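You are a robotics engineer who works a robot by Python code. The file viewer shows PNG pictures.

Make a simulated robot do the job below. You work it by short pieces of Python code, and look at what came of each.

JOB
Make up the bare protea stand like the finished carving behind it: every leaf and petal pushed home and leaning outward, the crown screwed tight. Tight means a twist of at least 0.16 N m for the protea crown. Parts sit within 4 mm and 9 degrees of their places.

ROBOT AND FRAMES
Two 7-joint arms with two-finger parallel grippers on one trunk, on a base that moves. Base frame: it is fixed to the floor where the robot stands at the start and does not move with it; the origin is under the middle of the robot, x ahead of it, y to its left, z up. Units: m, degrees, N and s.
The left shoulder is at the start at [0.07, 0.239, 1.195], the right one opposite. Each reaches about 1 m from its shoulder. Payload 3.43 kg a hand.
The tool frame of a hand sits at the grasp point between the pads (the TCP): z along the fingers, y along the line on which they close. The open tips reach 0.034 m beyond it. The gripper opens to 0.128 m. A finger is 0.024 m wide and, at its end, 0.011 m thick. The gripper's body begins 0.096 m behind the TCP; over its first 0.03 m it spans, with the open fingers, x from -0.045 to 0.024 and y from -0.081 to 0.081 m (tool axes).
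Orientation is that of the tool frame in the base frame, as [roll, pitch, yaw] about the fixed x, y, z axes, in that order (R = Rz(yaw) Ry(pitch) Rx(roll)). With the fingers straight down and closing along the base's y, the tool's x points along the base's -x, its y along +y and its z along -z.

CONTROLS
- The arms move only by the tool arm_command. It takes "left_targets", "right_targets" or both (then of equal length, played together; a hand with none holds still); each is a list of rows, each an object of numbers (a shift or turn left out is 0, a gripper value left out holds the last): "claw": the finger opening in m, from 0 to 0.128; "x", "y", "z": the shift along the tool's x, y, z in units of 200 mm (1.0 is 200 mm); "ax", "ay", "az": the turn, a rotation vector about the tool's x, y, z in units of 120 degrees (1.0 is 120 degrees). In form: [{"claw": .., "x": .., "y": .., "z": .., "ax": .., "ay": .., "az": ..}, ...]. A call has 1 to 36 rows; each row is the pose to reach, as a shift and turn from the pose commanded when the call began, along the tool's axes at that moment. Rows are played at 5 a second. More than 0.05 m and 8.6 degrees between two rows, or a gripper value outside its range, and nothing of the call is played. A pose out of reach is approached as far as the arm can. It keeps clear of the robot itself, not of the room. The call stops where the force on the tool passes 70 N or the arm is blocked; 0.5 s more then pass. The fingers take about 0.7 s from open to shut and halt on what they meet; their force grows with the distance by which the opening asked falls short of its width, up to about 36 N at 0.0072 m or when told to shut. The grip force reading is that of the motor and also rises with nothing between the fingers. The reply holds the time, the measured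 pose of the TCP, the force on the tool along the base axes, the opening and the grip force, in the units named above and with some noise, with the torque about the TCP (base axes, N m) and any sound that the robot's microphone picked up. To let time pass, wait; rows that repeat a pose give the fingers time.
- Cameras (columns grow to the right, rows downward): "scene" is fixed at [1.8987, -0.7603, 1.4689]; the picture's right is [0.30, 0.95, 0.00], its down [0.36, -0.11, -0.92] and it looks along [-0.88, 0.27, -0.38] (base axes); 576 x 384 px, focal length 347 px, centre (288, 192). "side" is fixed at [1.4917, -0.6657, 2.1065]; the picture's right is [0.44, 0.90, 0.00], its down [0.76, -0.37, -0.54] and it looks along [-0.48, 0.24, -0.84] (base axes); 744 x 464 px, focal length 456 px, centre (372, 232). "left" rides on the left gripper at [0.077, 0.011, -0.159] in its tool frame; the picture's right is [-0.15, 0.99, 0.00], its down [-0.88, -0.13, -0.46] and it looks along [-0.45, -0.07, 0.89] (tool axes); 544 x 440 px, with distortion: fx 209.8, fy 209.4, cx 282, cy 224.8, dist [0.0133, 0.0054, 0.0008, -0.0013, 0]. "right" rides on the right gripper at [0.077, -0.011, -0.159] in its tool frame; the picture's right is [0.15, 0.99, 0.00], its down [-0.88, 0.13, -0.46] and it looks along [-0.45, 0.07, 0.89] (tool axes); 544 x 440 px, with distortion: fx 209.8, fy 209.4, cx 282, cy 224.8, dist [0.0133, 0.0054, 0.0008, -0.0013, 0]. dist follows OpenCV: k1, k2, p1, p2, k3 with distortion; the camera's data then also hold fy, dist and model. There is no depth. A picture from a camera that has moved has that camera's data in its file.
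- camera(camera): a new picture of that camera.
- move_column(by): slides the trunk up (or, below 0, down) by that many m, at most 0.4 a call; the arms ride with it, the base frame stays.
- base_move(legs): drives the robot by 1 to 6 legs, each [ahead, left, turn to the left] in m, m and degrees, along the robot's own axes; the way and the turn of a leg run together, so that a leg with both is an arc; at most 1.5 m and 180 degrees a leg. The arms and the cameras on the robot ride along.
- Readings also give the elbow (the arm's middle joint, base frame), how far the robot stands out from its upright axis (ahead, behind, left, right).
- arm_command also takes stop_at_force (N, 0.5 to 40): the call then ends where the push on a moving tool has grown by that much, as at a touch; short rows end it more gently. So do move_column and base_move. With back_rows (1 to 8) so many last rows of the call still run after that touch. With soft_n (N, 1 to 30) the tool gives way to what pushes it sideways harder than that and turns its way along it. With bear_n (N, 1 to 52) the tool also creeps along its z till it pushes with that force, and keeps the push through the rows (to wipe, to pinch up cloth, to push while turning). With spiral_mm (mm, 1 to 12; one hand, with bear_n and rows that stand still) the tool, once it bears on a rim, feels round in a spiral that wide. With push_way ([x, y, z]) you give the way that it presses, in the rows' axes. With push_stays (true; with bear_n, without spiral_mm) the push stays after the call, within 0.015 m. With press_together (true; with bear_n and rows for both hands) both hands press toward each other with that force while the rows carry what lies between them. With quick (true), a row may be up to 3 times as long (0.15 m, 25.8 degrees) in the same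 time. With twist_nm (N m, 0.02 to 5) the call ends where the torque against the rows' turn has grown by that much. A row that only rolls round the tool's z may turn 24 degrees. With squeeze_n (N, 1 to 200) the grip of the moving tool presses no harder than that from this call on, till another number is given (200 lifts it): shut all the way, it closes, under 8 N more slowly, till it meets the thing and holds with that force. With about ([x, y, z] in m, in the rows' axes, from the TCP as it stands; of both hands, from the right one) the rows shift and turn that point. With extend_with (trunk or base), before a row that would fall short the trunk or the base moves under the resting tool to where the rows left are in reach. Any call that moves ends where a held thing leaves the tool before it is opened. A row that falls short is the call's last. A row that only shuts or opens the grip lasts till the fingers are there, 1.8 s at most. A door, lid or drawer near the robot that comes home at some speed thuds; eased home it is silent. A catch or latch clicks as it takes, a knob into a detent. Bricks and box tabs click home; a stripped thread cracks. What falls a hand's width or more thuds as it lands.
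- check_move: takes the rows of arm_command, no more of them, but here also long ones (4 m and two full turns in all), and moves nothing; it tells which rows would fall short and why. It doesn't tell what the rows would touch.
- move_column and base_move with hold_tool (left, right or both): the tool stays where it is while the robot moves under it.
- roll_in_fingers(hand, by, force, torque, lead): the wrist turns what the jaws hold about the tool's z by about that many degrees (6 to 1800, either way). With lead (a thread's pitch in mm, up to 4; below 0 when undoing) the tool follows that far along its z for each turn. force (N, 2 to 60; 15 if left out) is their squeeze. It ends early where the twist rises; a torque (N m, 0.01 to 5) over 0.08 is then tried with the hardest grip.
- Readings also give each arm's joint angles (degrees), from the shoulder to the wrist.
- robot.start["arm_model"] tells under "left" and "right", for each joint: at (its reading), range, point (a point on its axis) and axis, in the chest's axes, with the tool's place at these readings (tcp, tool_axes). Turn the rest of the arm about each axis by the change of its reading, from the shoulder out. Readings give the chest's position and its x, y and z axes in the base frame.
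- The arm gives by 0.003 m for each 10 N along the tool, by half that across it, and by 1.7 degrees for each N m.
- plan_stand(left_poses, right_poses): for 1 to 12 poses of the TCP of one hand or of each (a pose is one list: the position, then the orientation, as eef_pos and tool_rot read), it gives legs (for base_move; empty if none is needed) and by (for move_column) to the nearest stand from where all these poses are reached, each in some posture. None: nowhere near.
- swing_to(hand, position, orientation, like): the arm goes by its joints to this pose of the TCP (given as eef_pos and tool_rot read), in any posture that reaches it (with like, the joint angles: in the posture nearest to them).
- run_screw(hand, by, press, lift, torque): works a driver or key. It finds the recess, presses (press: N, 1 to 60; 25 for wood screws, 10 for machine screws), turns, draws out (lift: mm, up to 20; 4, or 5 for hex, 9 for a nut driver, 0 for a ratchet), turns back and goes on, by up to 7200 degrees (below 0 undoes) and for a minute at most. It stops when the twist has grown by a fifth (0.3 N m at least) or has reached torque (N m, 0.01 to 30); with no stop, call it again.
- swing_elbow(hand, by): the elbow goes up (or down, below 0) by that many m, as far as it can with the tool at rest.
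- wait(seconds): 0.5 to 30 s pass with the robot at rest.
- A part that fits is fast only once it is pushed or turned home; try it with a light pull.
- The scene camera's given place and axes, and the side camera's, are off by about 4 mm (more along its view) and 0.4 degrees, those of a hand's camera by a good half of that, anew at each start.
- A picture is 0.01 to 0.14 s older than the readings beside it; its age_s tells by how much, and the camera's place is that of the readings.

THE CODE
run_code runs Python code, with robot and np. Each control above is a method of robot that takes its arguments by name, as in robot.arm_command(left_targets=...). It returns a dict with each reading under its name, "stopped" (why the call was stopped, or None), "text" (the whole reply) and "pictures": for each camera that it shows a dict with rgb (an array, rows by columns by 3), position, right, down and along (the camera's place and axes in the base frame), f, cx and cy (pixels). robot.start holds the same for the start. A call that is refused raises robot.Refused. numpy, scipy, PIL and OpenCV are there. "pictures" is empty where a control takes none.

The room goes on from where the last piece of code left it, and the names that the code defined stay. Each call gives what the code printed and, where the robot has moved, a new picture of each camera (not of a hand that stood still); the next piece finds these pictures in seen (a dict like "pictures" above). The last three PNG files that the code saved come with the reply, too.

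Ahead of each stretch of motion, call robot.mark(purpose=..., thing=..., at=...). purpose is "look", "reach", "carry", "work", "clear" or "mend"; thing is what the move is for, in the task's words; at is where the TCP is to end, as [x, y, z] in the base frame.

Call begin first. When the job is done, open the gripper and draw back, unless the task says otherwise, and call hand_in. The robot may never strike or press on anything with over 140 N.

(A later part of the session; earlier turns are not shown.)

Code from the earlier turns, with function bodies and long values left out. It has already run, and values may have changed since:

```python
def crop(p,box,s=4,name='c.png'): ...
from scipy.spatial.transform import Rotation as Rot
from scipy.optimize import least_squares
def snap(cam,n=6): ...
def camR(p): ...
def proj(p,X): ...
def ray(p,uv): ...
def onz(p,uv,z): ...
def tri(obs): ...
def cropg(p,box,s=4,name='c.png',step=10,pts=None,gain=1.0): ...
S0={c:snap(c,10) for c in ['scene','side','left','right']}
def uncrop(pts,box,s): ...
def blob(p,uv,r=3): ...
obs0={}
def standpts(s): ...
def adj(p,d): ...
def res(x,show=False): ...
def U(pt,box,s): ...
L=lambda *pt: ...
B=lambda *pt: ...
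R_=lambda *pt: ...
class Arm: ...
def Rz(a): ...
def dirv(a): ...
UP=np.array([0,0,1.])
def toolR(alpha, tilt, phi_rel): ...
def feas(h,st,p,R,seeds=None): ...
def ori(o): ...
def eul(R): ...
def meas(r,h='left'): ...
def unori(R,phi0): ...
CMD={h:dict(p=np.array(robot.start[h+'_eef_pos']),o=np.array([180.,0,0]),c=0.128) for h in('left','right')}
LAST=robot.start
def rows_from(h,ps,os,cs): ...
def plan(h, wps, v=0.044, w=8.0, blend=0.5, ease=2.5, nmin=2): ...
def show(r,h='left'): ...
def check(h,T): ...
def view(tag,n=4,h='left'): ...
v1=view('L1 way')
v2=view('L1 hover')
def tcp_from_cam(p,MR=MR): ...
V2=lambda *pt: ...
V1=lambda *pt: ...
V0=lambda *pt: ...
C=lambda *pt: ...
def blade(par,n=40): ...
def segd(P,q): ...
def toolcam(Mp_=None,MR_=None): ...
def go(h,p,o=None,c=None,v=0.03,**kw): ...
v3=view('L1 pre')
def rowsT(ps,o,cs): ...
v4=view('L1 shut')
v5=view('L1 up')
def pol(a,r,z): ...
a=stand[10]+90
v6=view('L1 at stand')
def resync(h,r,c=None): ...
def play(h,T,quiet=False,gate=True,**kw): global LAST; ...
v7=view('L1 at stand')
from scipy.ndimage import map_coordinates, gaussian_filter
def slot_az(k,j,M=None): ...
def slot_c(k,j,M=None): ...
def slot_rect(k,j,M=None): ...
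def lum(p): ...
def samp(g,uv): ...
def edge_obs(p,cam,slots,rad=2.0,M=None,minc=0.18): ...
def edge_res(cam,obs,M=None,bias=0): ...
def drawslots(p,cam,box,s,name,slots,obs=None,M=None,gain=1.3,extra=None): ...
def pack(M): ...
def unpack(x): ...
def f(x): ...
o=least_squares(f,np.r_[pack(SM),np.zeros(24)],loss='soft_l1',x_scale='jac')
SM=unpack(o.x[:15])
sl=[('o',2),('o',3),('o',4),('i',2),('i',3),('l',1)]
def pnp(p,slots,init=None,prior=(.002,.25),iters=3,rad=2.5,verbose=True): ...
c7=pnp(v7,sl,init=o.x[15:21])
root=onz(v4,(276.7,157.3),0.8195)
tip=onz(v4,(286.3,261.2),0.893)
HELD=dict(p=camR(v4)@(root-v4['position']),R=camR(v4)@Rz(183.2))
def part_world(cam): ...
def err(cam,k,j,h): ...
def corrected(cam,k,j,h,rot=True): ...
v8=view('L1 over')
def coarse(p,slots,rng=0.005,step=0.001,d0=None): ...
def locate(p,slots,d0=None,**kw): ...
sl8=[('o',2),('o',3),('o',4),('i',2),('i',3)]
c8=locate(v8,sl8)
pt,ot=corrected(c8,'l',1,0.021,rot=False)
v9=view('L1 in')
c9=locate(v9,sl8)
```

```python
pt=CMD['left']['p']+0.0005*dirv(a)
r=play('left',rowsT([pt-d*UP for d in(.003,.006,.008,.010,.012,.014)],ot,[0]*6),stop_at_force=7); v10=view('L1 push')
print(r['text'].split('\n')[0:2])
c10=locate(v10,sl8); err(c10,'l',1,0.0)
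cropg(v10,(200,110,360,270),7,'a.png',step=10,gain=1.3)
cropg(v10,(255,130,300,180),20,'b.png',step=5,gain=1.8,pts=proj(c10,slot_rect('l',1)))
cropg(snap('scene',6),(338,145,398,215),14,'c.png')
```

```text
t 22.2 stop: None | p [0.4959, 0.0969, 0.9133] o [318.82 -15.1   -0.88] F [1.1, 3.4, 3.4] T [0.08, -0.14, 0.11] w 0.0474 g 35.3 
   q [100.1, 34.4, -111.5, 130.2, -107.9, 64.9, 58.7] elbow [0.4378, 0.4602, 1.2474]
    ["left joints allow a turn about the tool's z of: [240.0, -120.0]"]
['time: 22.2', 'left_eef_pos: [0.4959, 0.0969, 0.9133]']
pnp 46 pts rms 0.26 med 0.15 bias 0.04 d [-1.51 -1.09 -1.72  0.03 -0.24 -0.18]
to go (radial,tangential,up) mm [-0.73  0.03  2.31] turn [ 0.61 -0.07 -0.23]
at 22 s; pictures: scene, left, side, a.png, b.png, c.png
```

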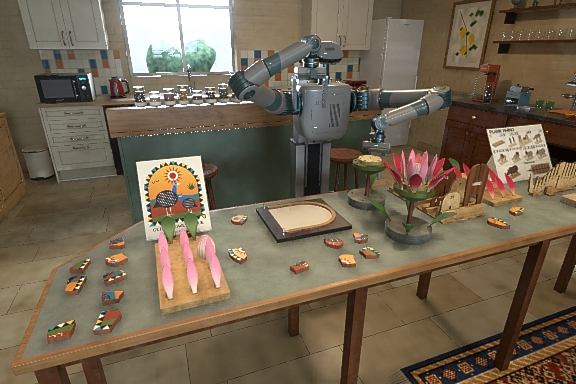

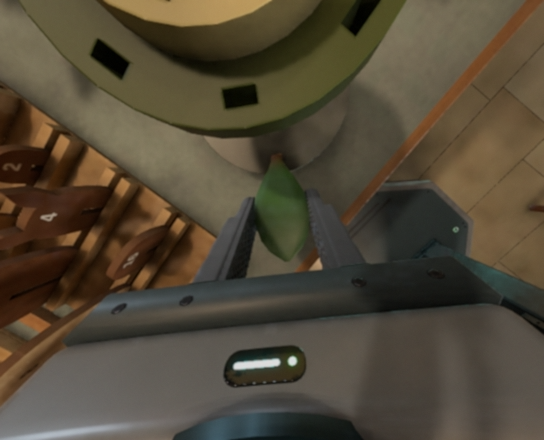

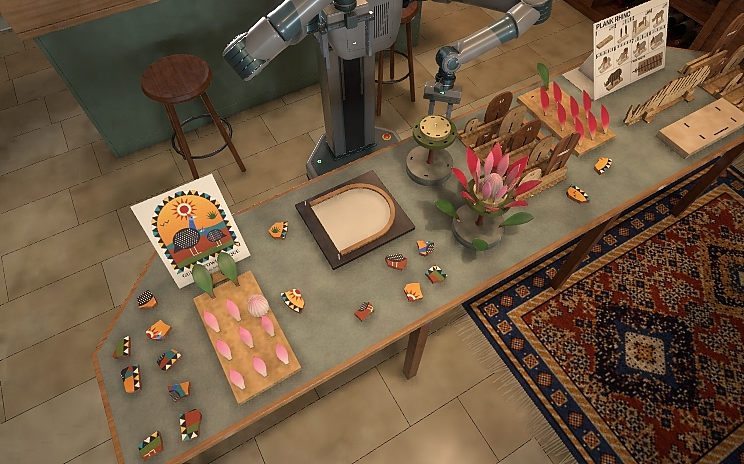

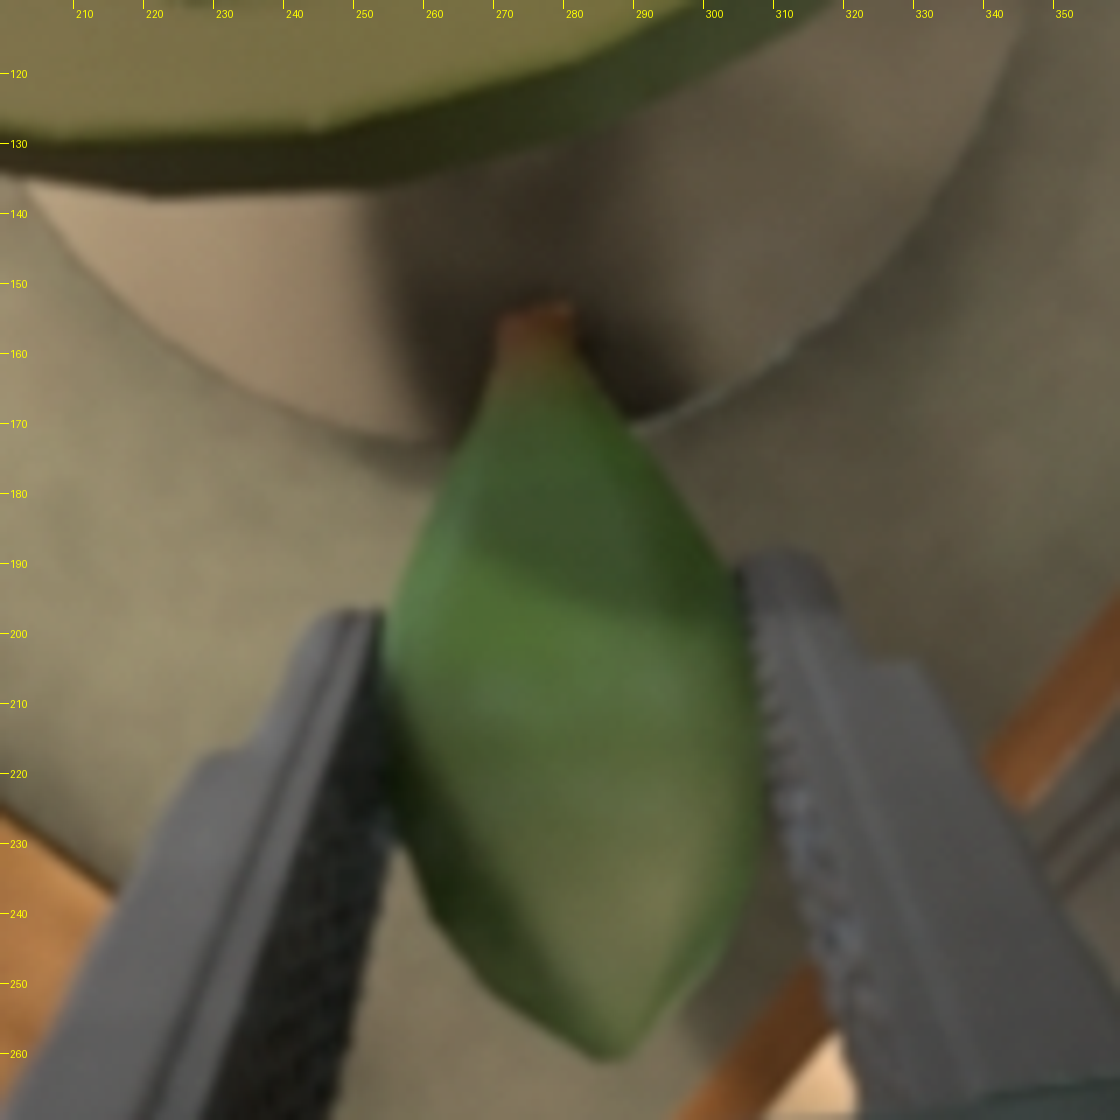

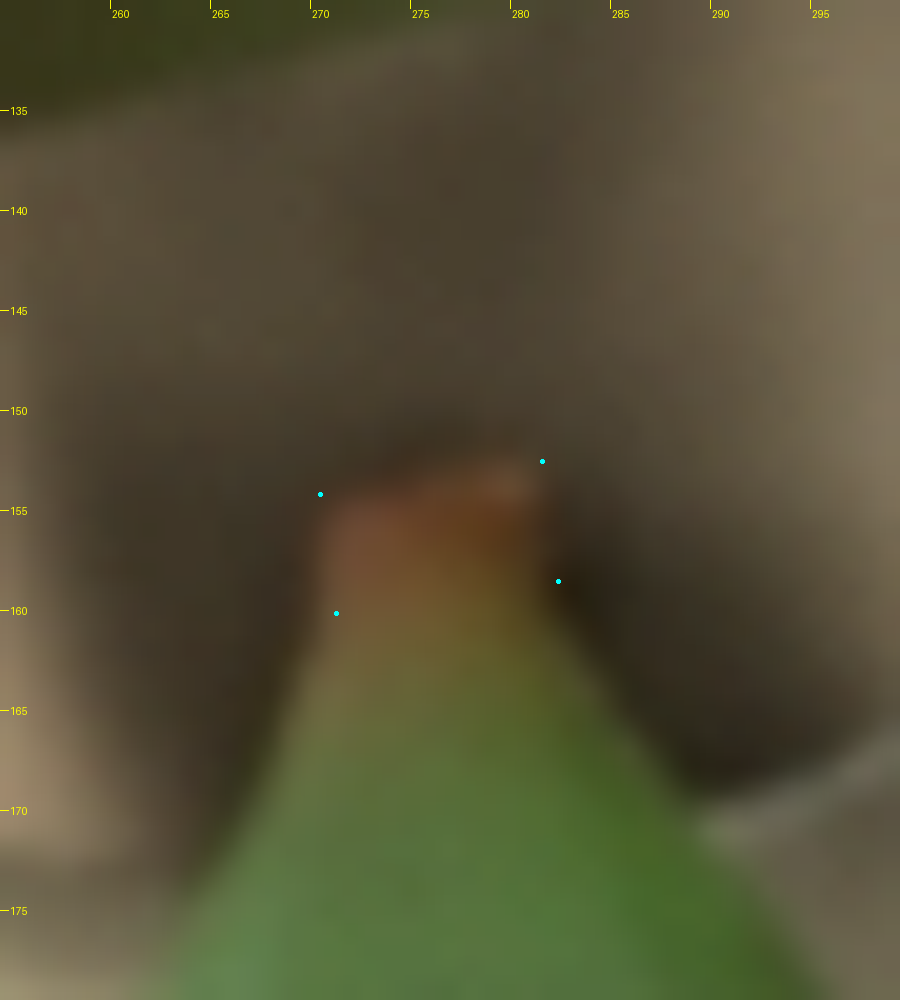

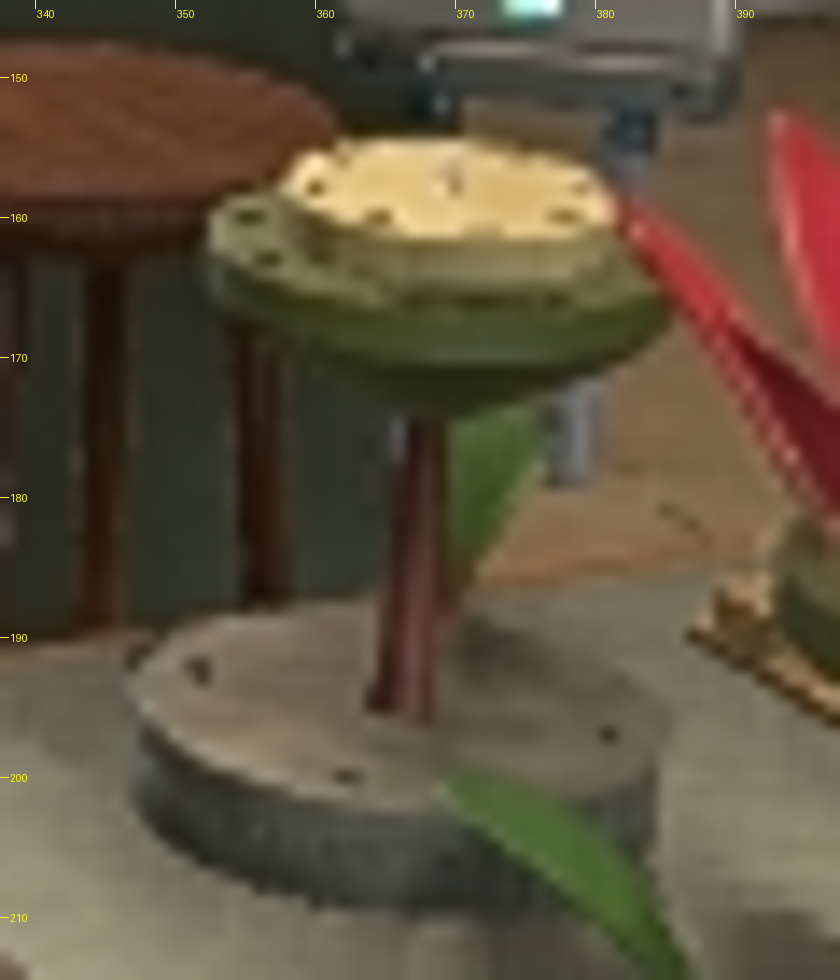

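```python
def frc(r,a): 
    Rs=Rz(a); print('F(rad,tan,up)',(Rs.T@np.array(r['left_force'])).round(1),'T',(Rs.T@np.array(r['left_wrist_torque'])).round(2))
frc(LAST,a)
pt=CMD['left']['p']-0.0010*dirv(a+90)
r=play('left',rowsT([pt-d*UP-0.3*d*dirv(a) for d in(.001,.002,.003,.004,.005,.005,.005)],ot,[0]*7),stop_at_force=10); v11=view('L1 push2'); frc(r,a)
sl3=[('o',2),('o',3),('o',4)]
c11=locate(v11,sl3); err(c11,'l',1,0.0)
cropg(v11,(200,110,360,270),7,'a.png',step=10,gain=1.3)
cropg(v11,(255,130,300,180),20,'b.png',step=5,gain=1.8,pts=proj(c11,slot_rect('l',1)))
```

```text
F(rad,tan,up) [ 1.5 -3.3  3.4] T [-0.15  0.05  0.11]
t 23.7 stop: None | p [0.4957, 0.0976, 0.9081] o [318.78 -15.    -0.59] F [-2.2, 2.8, 7.9] T [0.1, -0.02, 0.03] w 0.0474 g 35.1 
   q [99.6, 34.4, -111.5, 129.7, -108.0, 64.7, 58.3] elbow [0.4354, 0.4588, 1.2413]
    ["left joints allow a turn about the tool's z of: [240.0, -120.0]"]
F(rad,tan,up) [ 3.5 -0.6  7.9] T [-0.09 -0.05  0.03]
pnp 49 pts rms 0.27 med 0.15 bias 0.05 d [-1.44  0.53 -1.23 -0.05 -0.05  0.02]
to go (radial,tangential,up) mm [-0.28  0.08  6.44] turn [ 0.25 -0.01 -0.23]
at 24 s; pictures: scene, left, side, a.png, b.png
```

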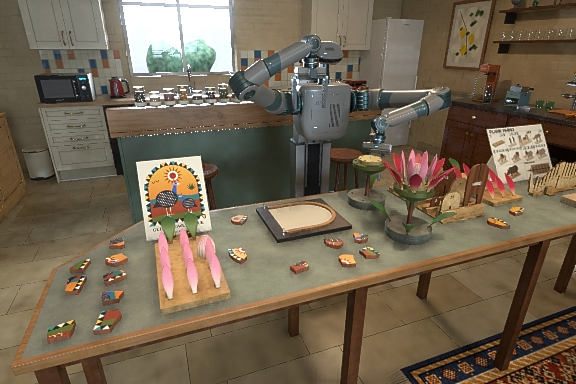

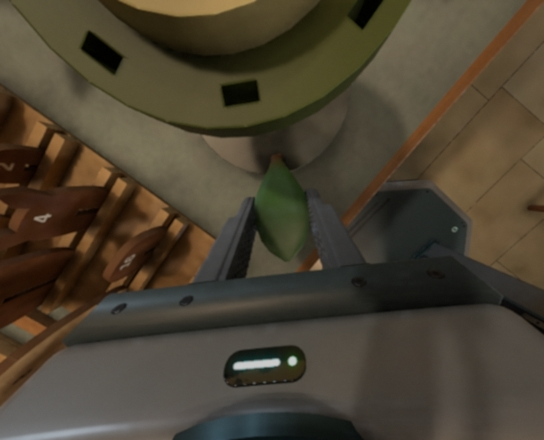

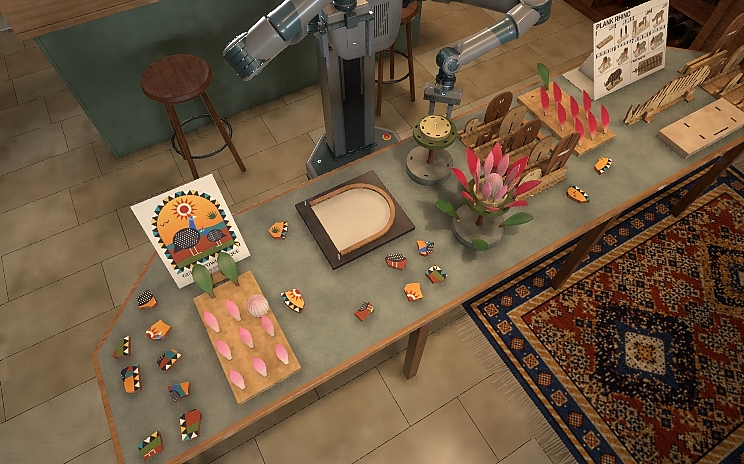

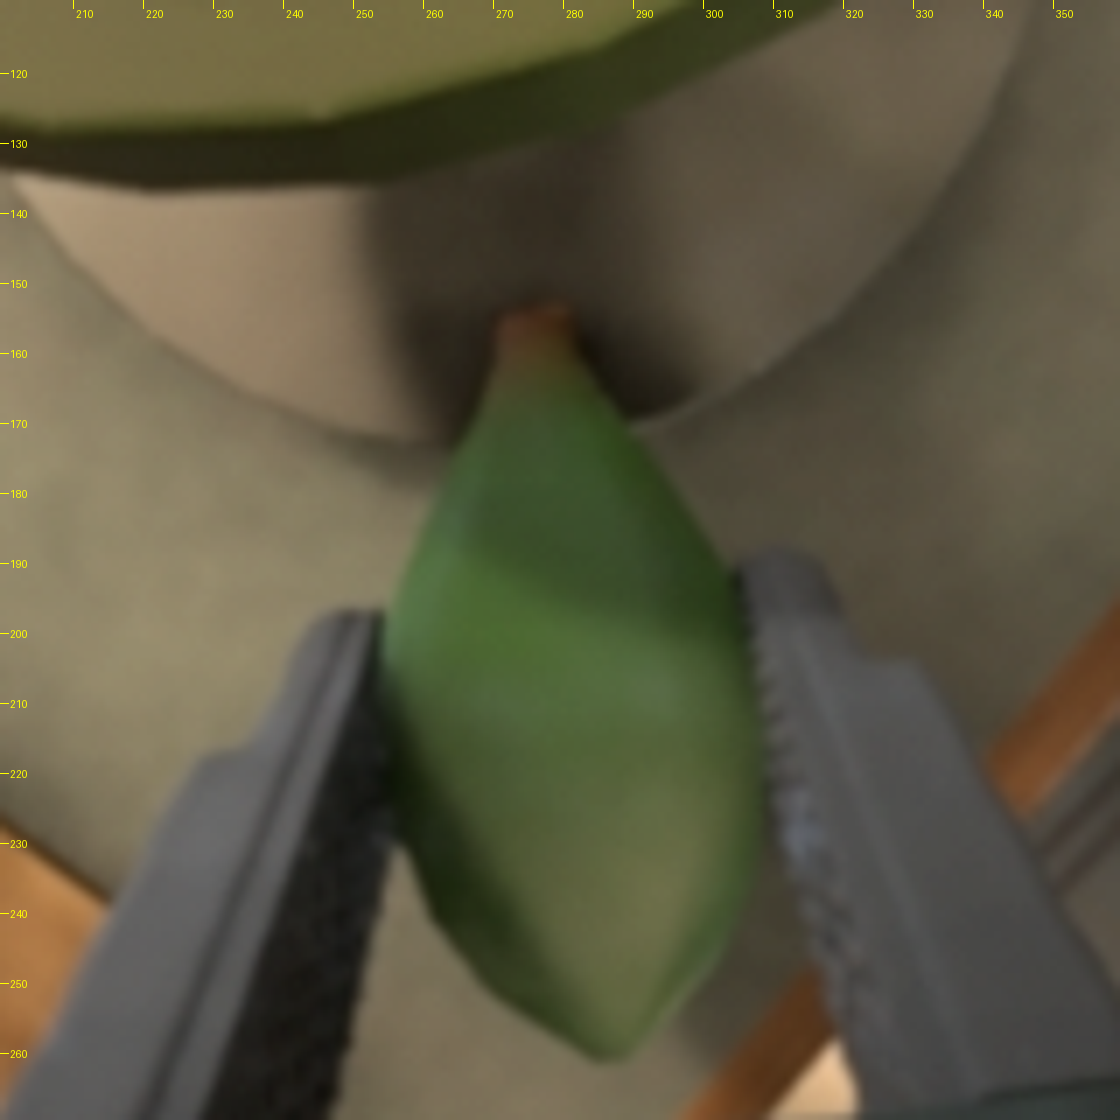

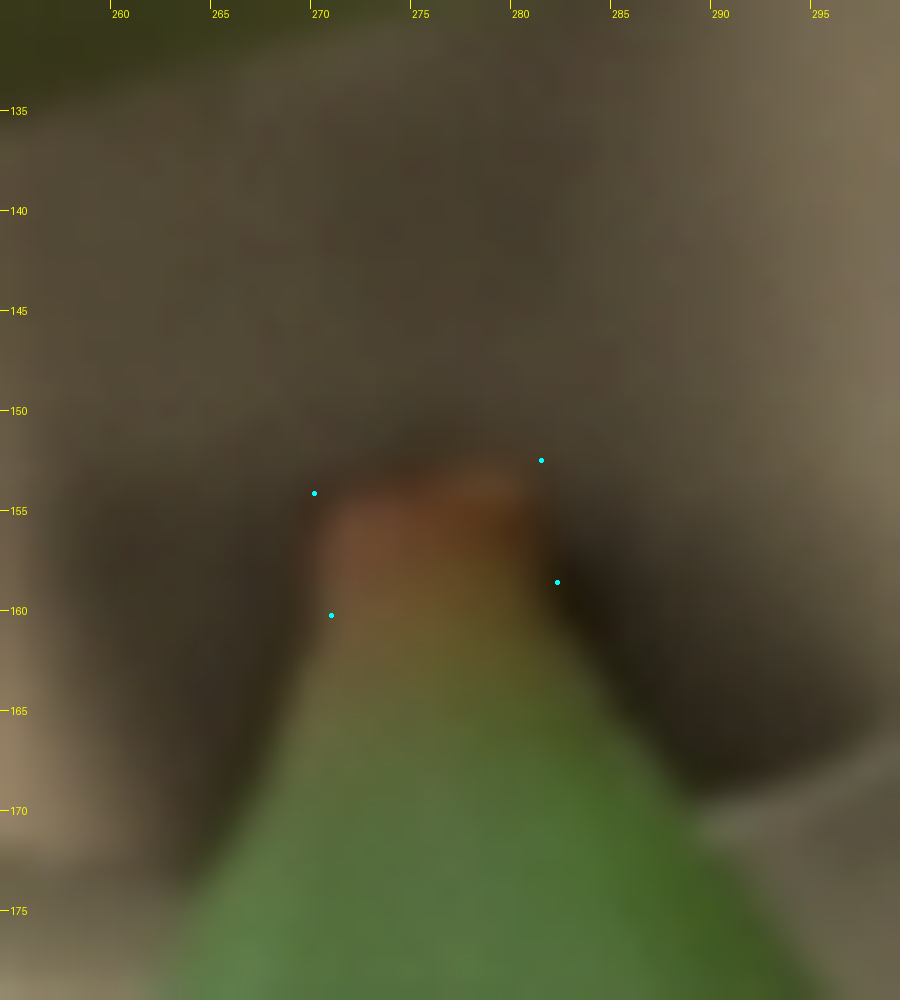

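```python
pt=CMD['left']['p'].copy()
r=play('left',rowsT([pt-d*UP-0.25*d*dirv(a) for d in(.001,.002,.003,.004,.004,.004)],ot,[0]*6),stop_at_force=9); v12=view('L1 push3'); frc(r,a)
c12=locate(v12,sl3); err(c12,'l',1,0.0)
cropg(v12,(200,110,360,270),7,'a.png',step=10,gain=1.3)
cropg(snap('scene',6),(338,145,398,215),14,'c.png')
```

```text
t 25.1 stop: None | p [0.4961, 0.097, 0.9086] o [318.78 -15.    -0.59] F [-4.7, 5.6, 12.6] T [0.07, -0.09, 0.06] w 0.0474 g 35.3 
   q [99.4, 34.5, -111.5, 129.6, -108.2, 64.6, 58.1] elbow [0.4392, 0.4584, 1.2418]
    ["left joints allow a turn about the tool's z of: [240.0, -120.0]"]
F(rad,tan,up) [ 7.2 -1.  12.6] T [-0.11  0.02  0.06]
pnp 48 pts rms 0.24 med 0.12 bias 0.07 d [-1.02 -0.64 -1.97 -0.03 -0.08 -0.07]
to go (radial,tangential,up) mm [-0.3   0.23  7.66] turn [ 0.3  -0.06 -0.22]
at 25 s; pictures: scene, side, a.png, c.png
```

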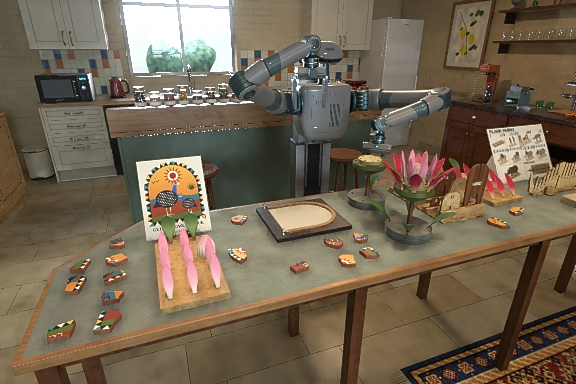

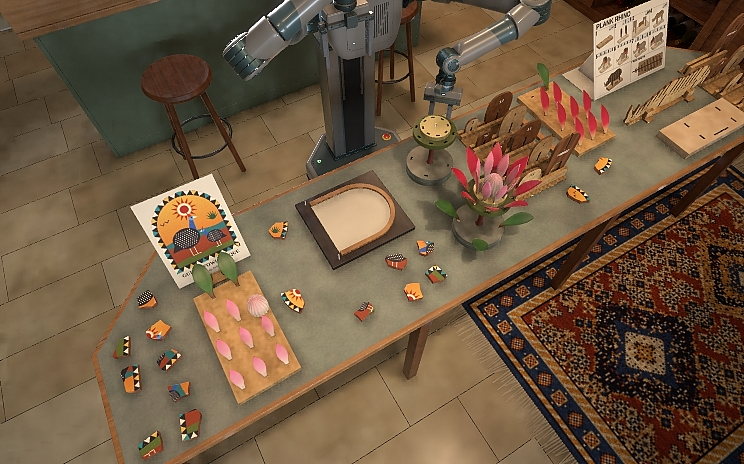

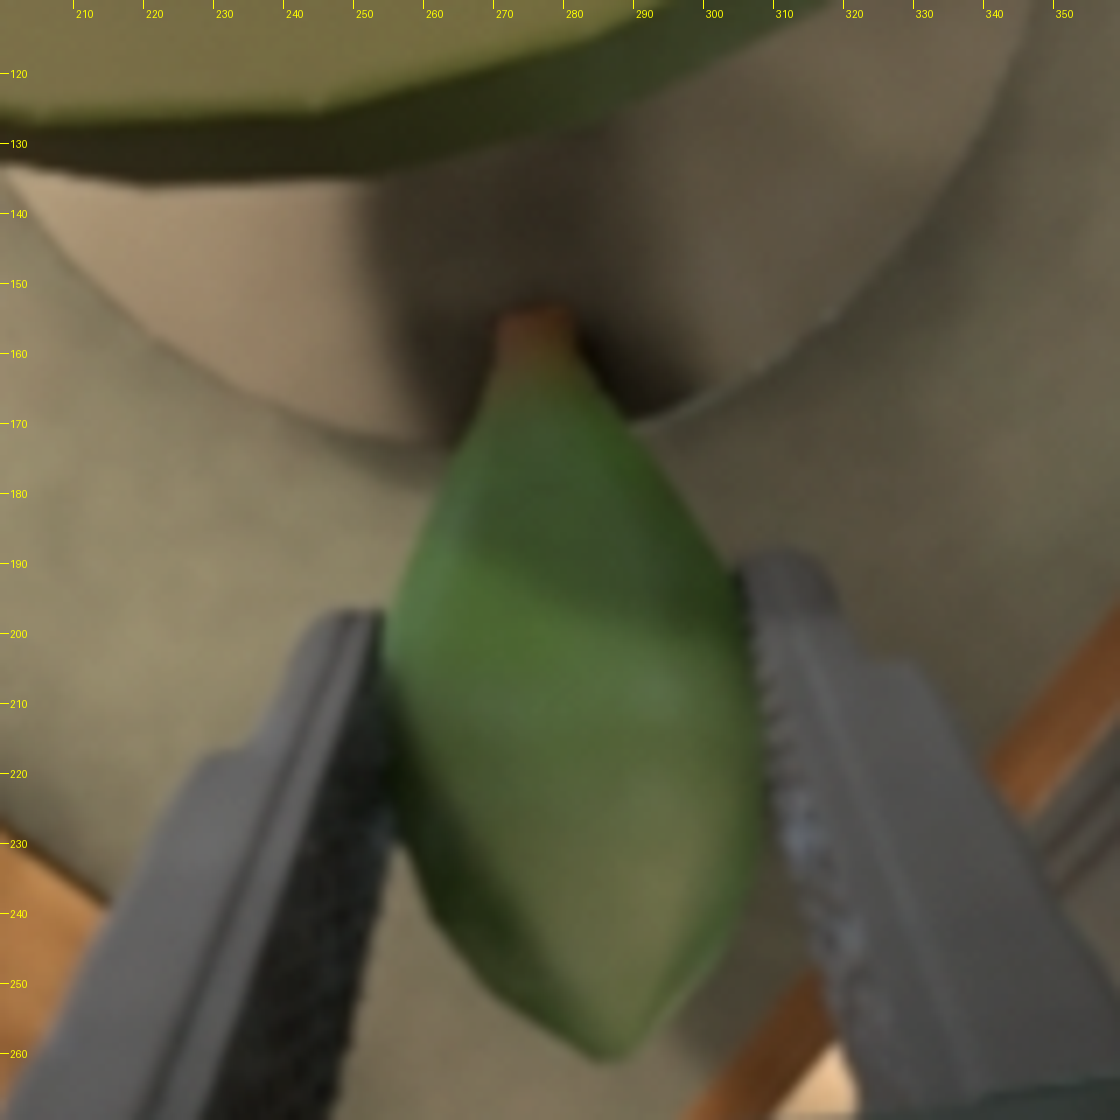

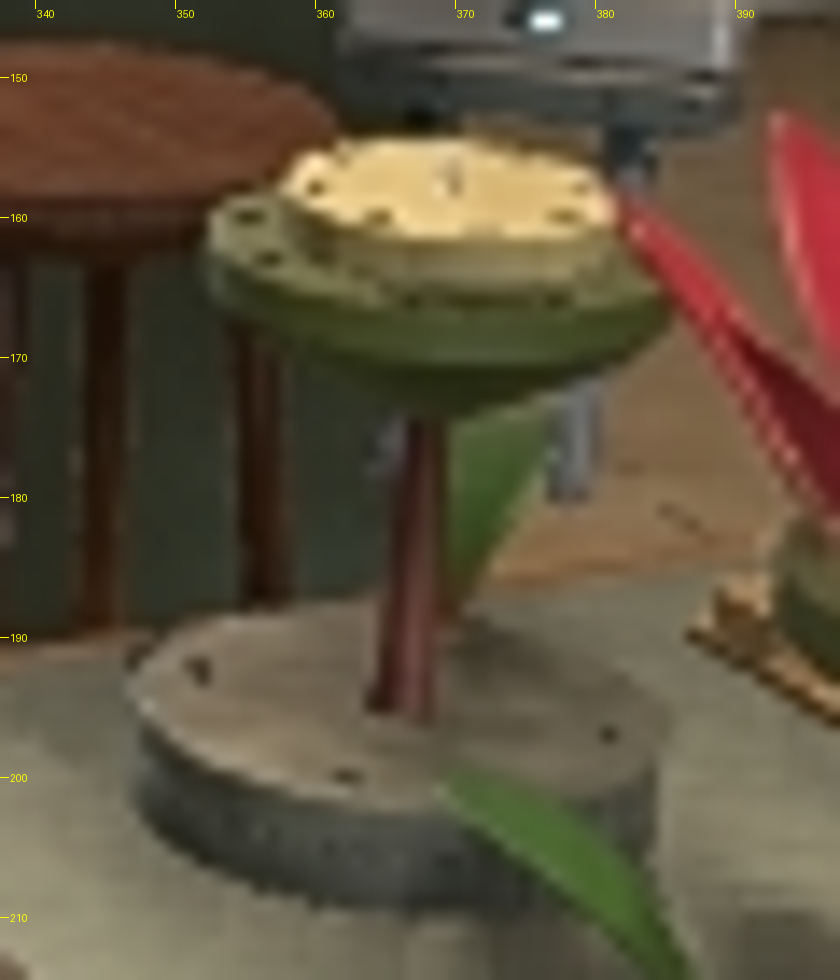

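```python
b6=blob(v6,(420.3,28.3),5); b7=np.array([278.4,147.5]); b0=obs0['left']['l'][0]
print(b6,tri([(v6,b6),(v7,b7)]),tri([(v6,b6),(c7,b7)]),tri([(v6,b6),(v7,b7),(S0['left'],b0)]))
# bar hole & tray corner by hand camera only
h6=blob(v6,(207,161),3); print('bar hole',tri([(v6,h6),(v2,(355.38,98.44)),(v3,(378.9,96.64)),(v5,(368.23,105.38)),(v1,blob(v1,(251.4,146.3),3))]))
print('tray corner',tri([(v6,U((300,840),(130,0),4)),V2(1155,293),V1(1030,206),(v3,U((908,478),(200,110),7)),(v5,U((880,471),(200,110),7))]))
print('tray slot',tri([(v6,blob(v6,(170,209),3)),(v3,(276.7,157.3)),V1(670,285)]))
cropg(v6,(360,0,500,80),9,'a.png',gain=1.6)
cropg(v1,(0,0,180,180),6,'b.png',gain=1.2)
def rim(z,r,c=None,n=90): c=SM['c'] if c is None else c; return np.array([np.r_[c,z]+r*dirv(t) for t in np.linspace(0,360,n)])
drawslots(v7,c7,(190,70,360,180),7,'c.png',[('l',1)],extra=[proj(c7,rim(.842,.088)),proj(c7,rim(.80,.088))],gain=1.6)
```

```text
[420.1814  28.3924] (array([0.5416, 0.0581, 0.8373]), [array([0.1, 0.3]), array([-0.3, -0.2])]) (array([0.5417, 0.0572, 0.836 ]), [array([0.2, 0.5]), array([-0.5, -0.3])]) (array([0.5407, 0.0578, 0.8373]), [array([0.5, 0.8]), array([0.4, 0.1]), array([0.4, 0.7])])
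bar hole (array([0.5149, 0.4702, 0.817 ]), [array([0.4, 0. ]), array([ 0.7, -0.9]), array([-0.4, -0.5]), array([-0.2,  0.2]), array([0. , 0.6])])
tray corner (array([0.4358, 0.5248, 0.8153]), [array([-0.8, -0.5]), array([ 0.7, -0.4]), array([ 0.9, -0.1]), array([-0.4,  0.1]), array([-1. ,  0.9])])
tray slot (array([0.4634, 0.582 , 0.8253]), [array([ 0.2, -0.3]), array([ 0.3, -0.4]), array([-0.1,  0.6])])
at 25 s; pictures: a.png, b.png, c.png
```

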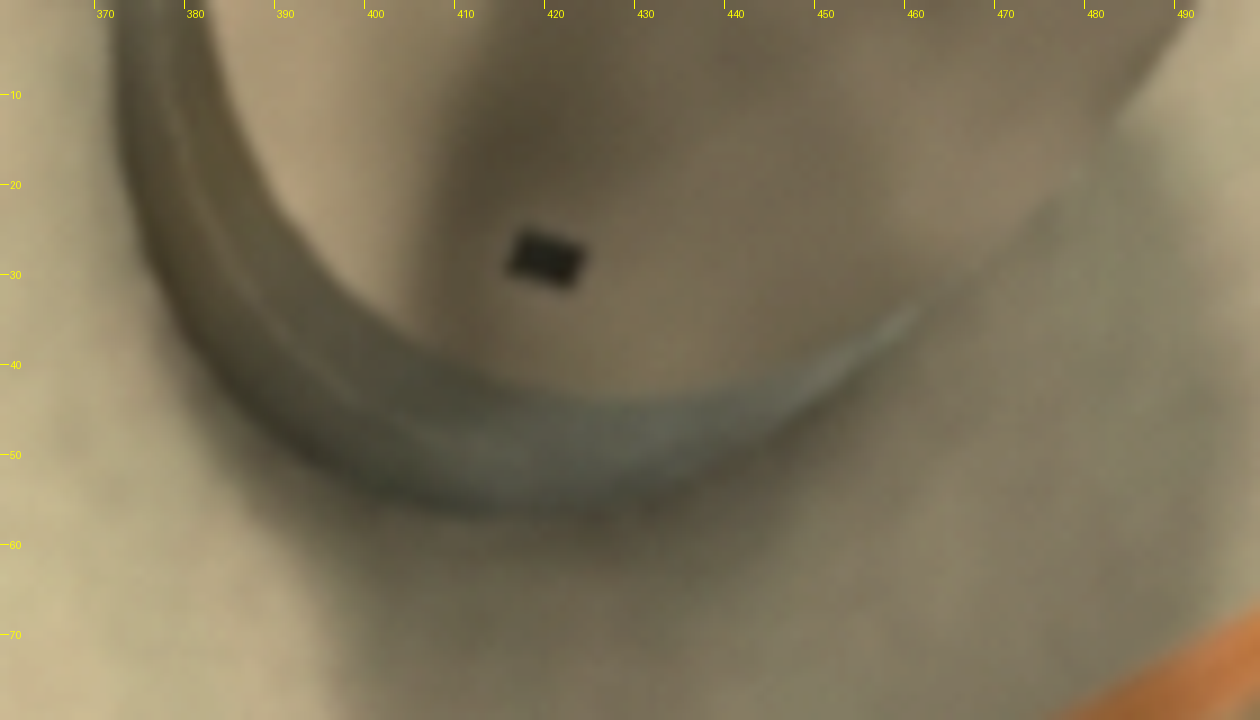

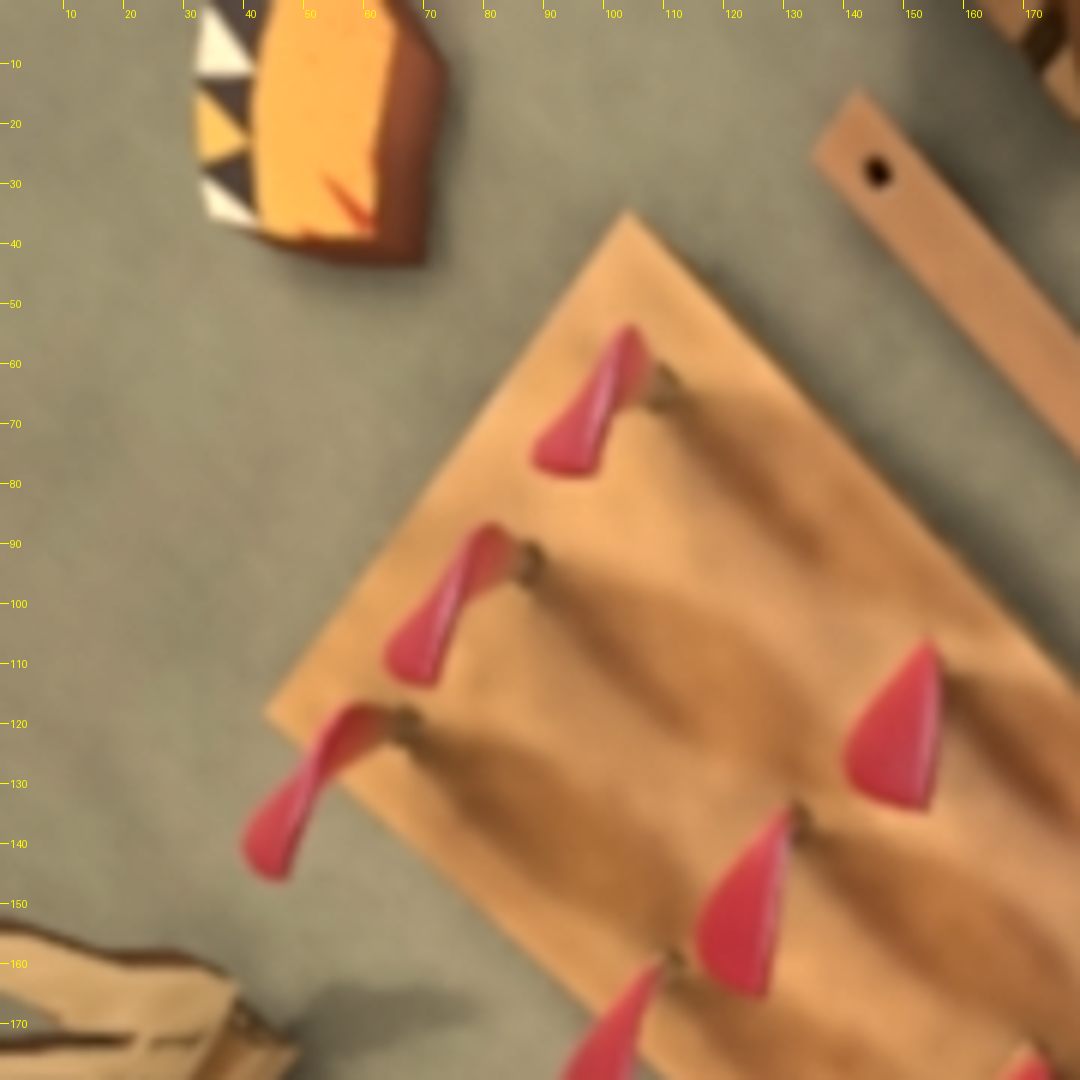

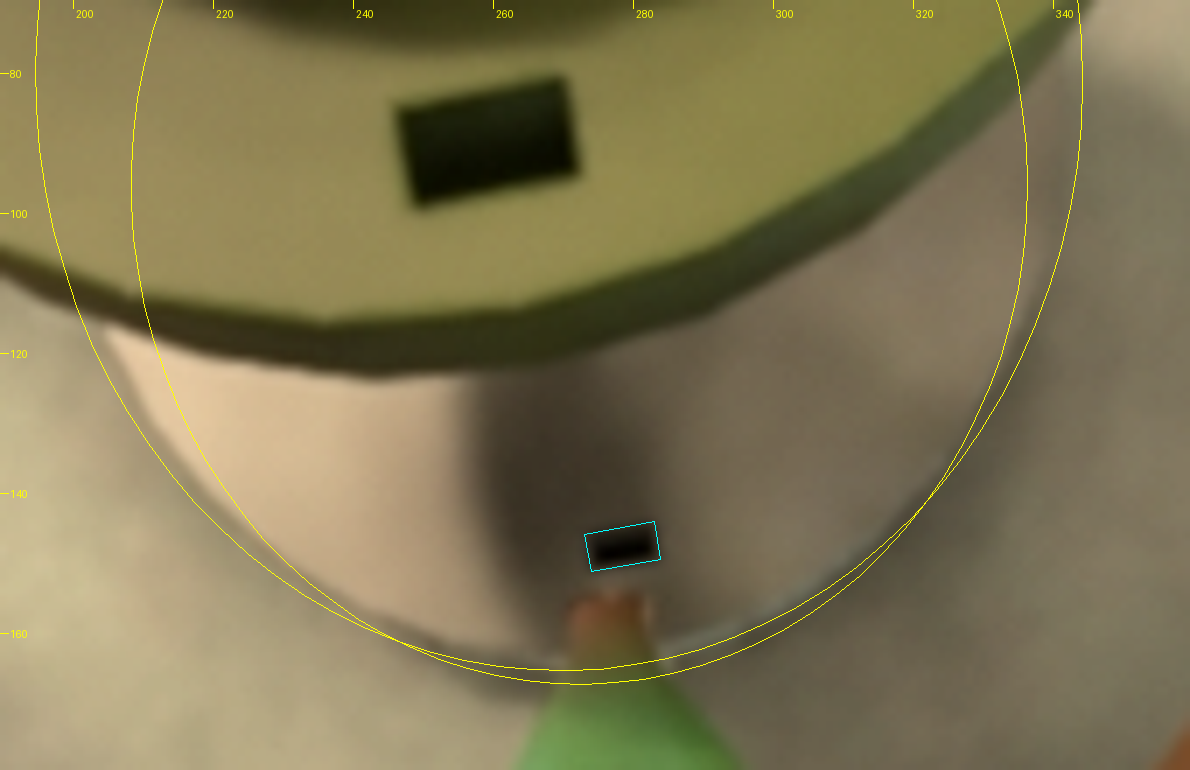

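```python
SM['l'][1]=0.837
pt=CMD['left']['p'].copy()
r=play('left',rowsT([pt-d*UP-0.1*d*dirv(a) for d in(.0015,.003,.004,.004,.004)],ot,[0]*5),stop_at_force=9); v13=view('L1 push4'); frc(r,a)
for q in (v10,v11,v12,v13):
    c=locate(q,sl3,verbose=False); err(c,'l',1,0.0)
cropg(v13,(200,110,360,270),7,'a.png',step=10,gain=1.3)
```

```text
t 26.3 stop: None | p [0.4959, 0.0963, 0.9063] o [318.79 -15.1   -0.68] F [-6.5, 9.0, 17.7] T [0.13, -0.13, 0.05] w 0.0474 g 35.1 
   q [99.2, 34.4, -111.5, 129.7, -108.6, 64.7, 58.4] elbow [0.4379, 0.4562, 1.2387]
    ["left joints allow a turn about the tool's z of: [250.0, -120.0]"]
F(rad,tan,up) [10.9 -2.3 17.7] T [-0.18  0.01  0.05]
to go (radial,tangential,up) mm [-0.73  0.03 -2.87] turn [ 0.61 -0.07 -0.23]
to go (radial,tangential,up) mm [-0.28  0.08  1.26] turn [ 0.25 -0.01 -0.23]
to go (radial,tangential,up) mm [-0.3   0.23  2.48] turn [ 0.3  -0.06 -0.22]
to go (radial,tangential,up) mm [-1.12  0.03  3.3 ] turn [ 0.36 -0.15 -0.3 ]
at 26 s; pictures: scene, side, a.png
```

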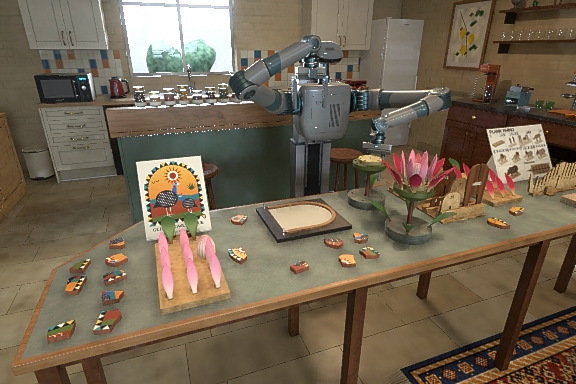

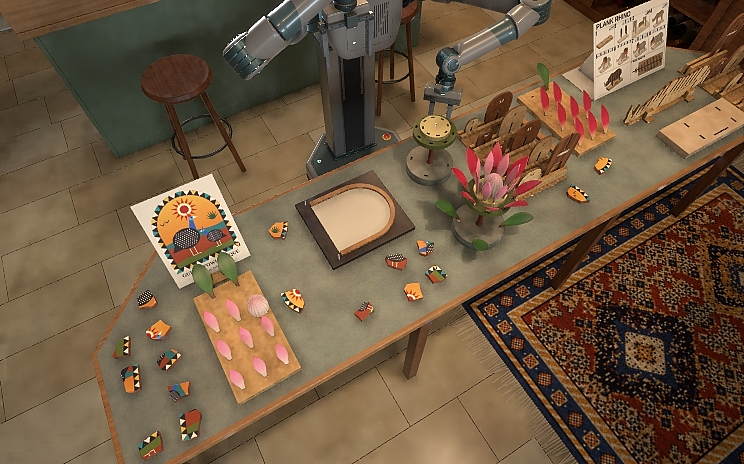

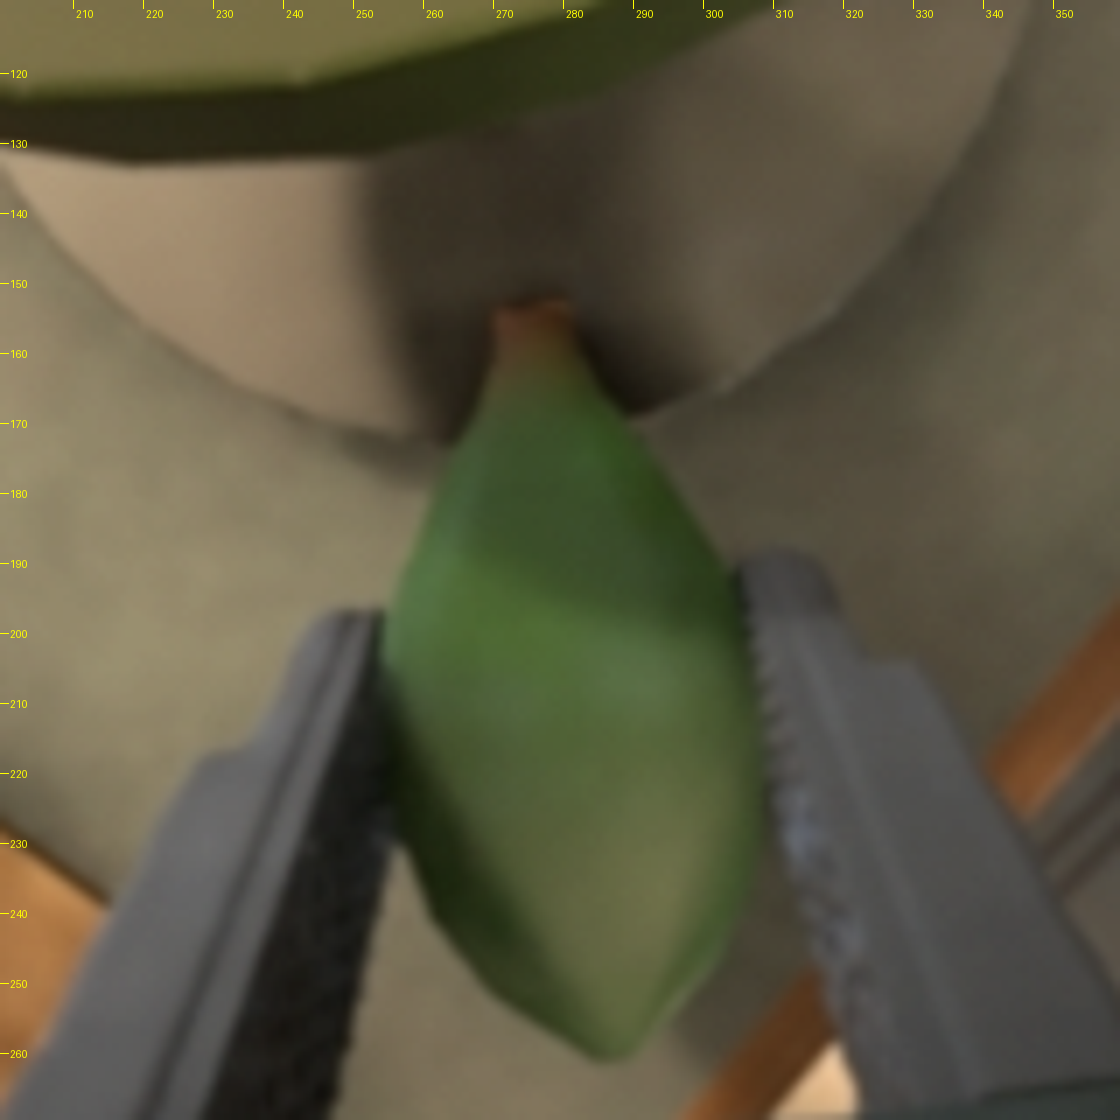

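```python
pt=CMD['left']['p'].copy(); print(pt)
r=play('left',rowsT([pt+d*UP+0.25*d*dirv(a) for d in(.004,.008,.011,.013,.013,.013)],ot,[0]*6)); v14=view('L1 unload'); frc(r,a)
c=locate(v14,sl3); err(c,'l',1,0.0)
cropg(v14,(200,110,360,270),7,'a.png',step=10,gain=1.3)
```

```text
[0.497  0.0926 0.8977]
t 27.7 stop: None | p [0.4968, 0.0962, 0.9119] o [318.65 -15.    -0.39] F [3.0, -1.6, -3.8] T [-0.08, -0.07, 0.0] w 0.0474 g 35.1 
   q [98.9, 34.7, -111.8, 129.8, -109.0, 64.4, 58.3] elbow [0.4362, 0.4586, 1.2447]
    ["left joints allow a turn about the tool's z of: [240.0, -120.0]"]
F(rad,tan,up) [-3.3 -0.8 -3.8] T [0.01 0.11 0.  ]
pnp 49 pts rms 0.24 med 0.15 bias 0.05 d [-1.14 -0.75 -1.15 -0.01 -0.07 -0.05]
to go (radial,tangential,up) mm [-0.37  0.05 -0.86] turn [ 0.09  0.03 -0.12]
at 28 s; pictures: scene, left, side, a.png
```

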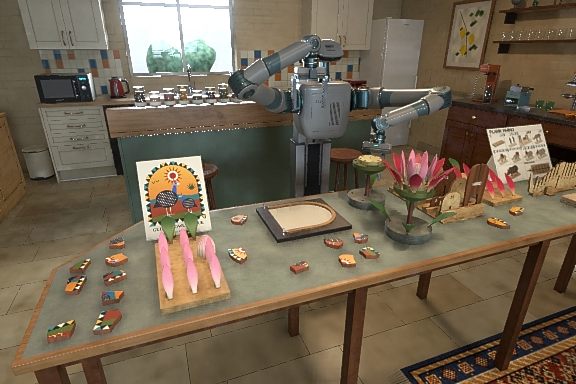

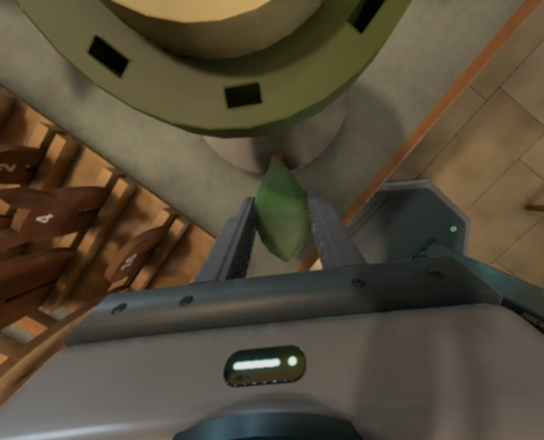

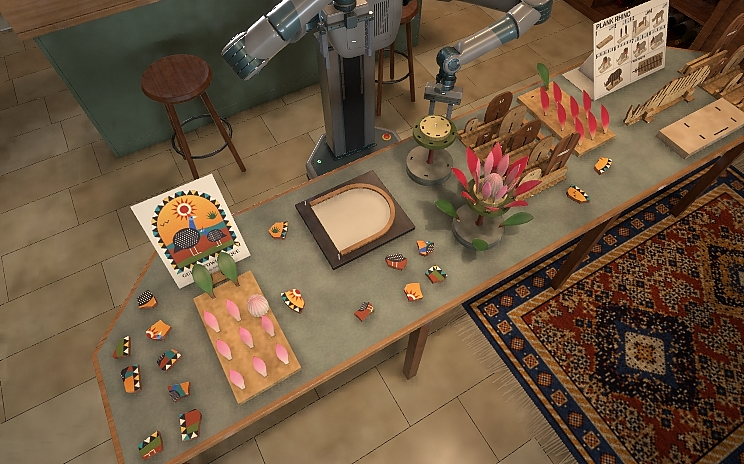

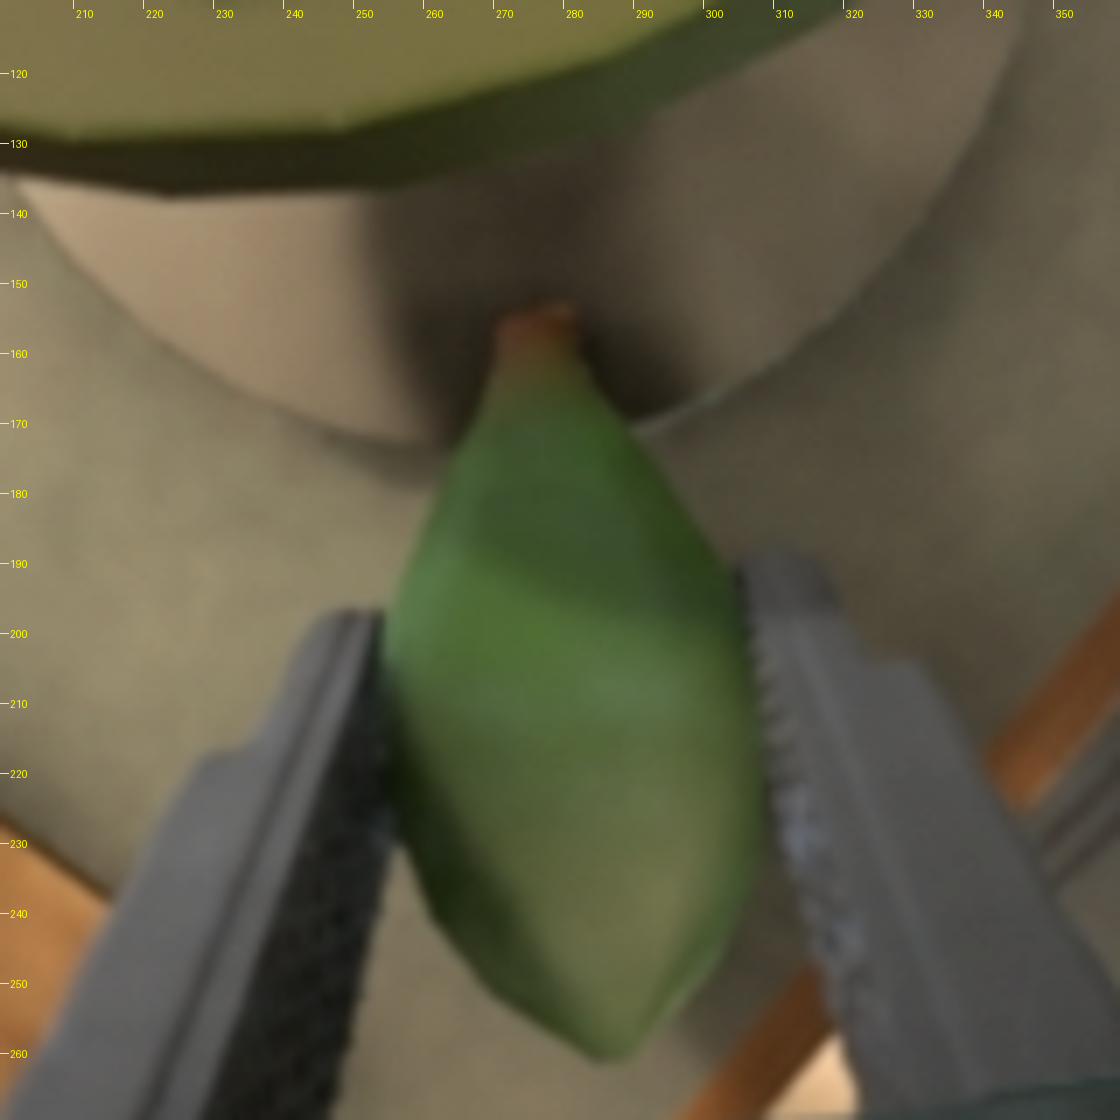

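```python
pt=CMD['left']['p'].copy()
dn=-UP-0.25*dirv(a)
r=play('left',rowsT([pt+d*dn for d in(.003,.006,.008,.008,.008)],ot,[0]*5)); frc(r,a); v15=view('L1 push5'); c=locate(v15,sl3); err(c,'l',1,0.0)
robot.mark(purpose='clear',thing='leaf',at=list(pol(a,.165,1.03)))
r=play('left',rowsT([pt+.005*dn,pt+.003*dn,pt+.003*dn],ot,[0.045,0.062,0.062])); v16=view('L1 free')
cropg(v16,(200,110,360,270),7,'a.png',step=10,gain=1.3)
```

```text
t 28.7 stop: None | p [0.4964, 0.0976, 0.9072] o [318.79 -15.2   -0.68] F [-1.8, 4.4, 8.9] T [0.05, -0.11, 0.07] w 0.0474 g 34.7 
   q [98.3, 34.4, -111.8, 129.5, -109.7, 64.6, 58.7] elbow [0.4358, 0.4554, 1.2437]
    ["left joints allow a turn about the tool's z of: [250.0, -120.0]"]
F(rad,tan,up) [ 4.3 -2.1  8.9] T [-0.11  0.05  0.07]
pnp 48 pts rms 0.25 med 0.12 bias 0.06 d [-0.89 -0.26 -0.85 -0.03 -0.11 -0.05]
to go (radial,tangential,up) mm [-0.23  0.06  2.3 ] turn [ 0.35 -0.13 -0.23]
t 29.8 stop: None | p [0.4974, 0.0969, 0.909] o [318.79 -15.2   -0.68] F [-0.1, -1.3, -0.3] T [0.0, -0.04, 0.01] w 0.0622 g 0.1 
   q [98.4, 34.5, -111.7, 129.8, -109.5, 64.7, 58.7] elbow [0.4372, 0.4559, 1.2433]
    ["left joints allow a turn about the tool's z of: [240.0, -120.0]"]
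at 30 s; pictures: scene, left, side, a.png
```

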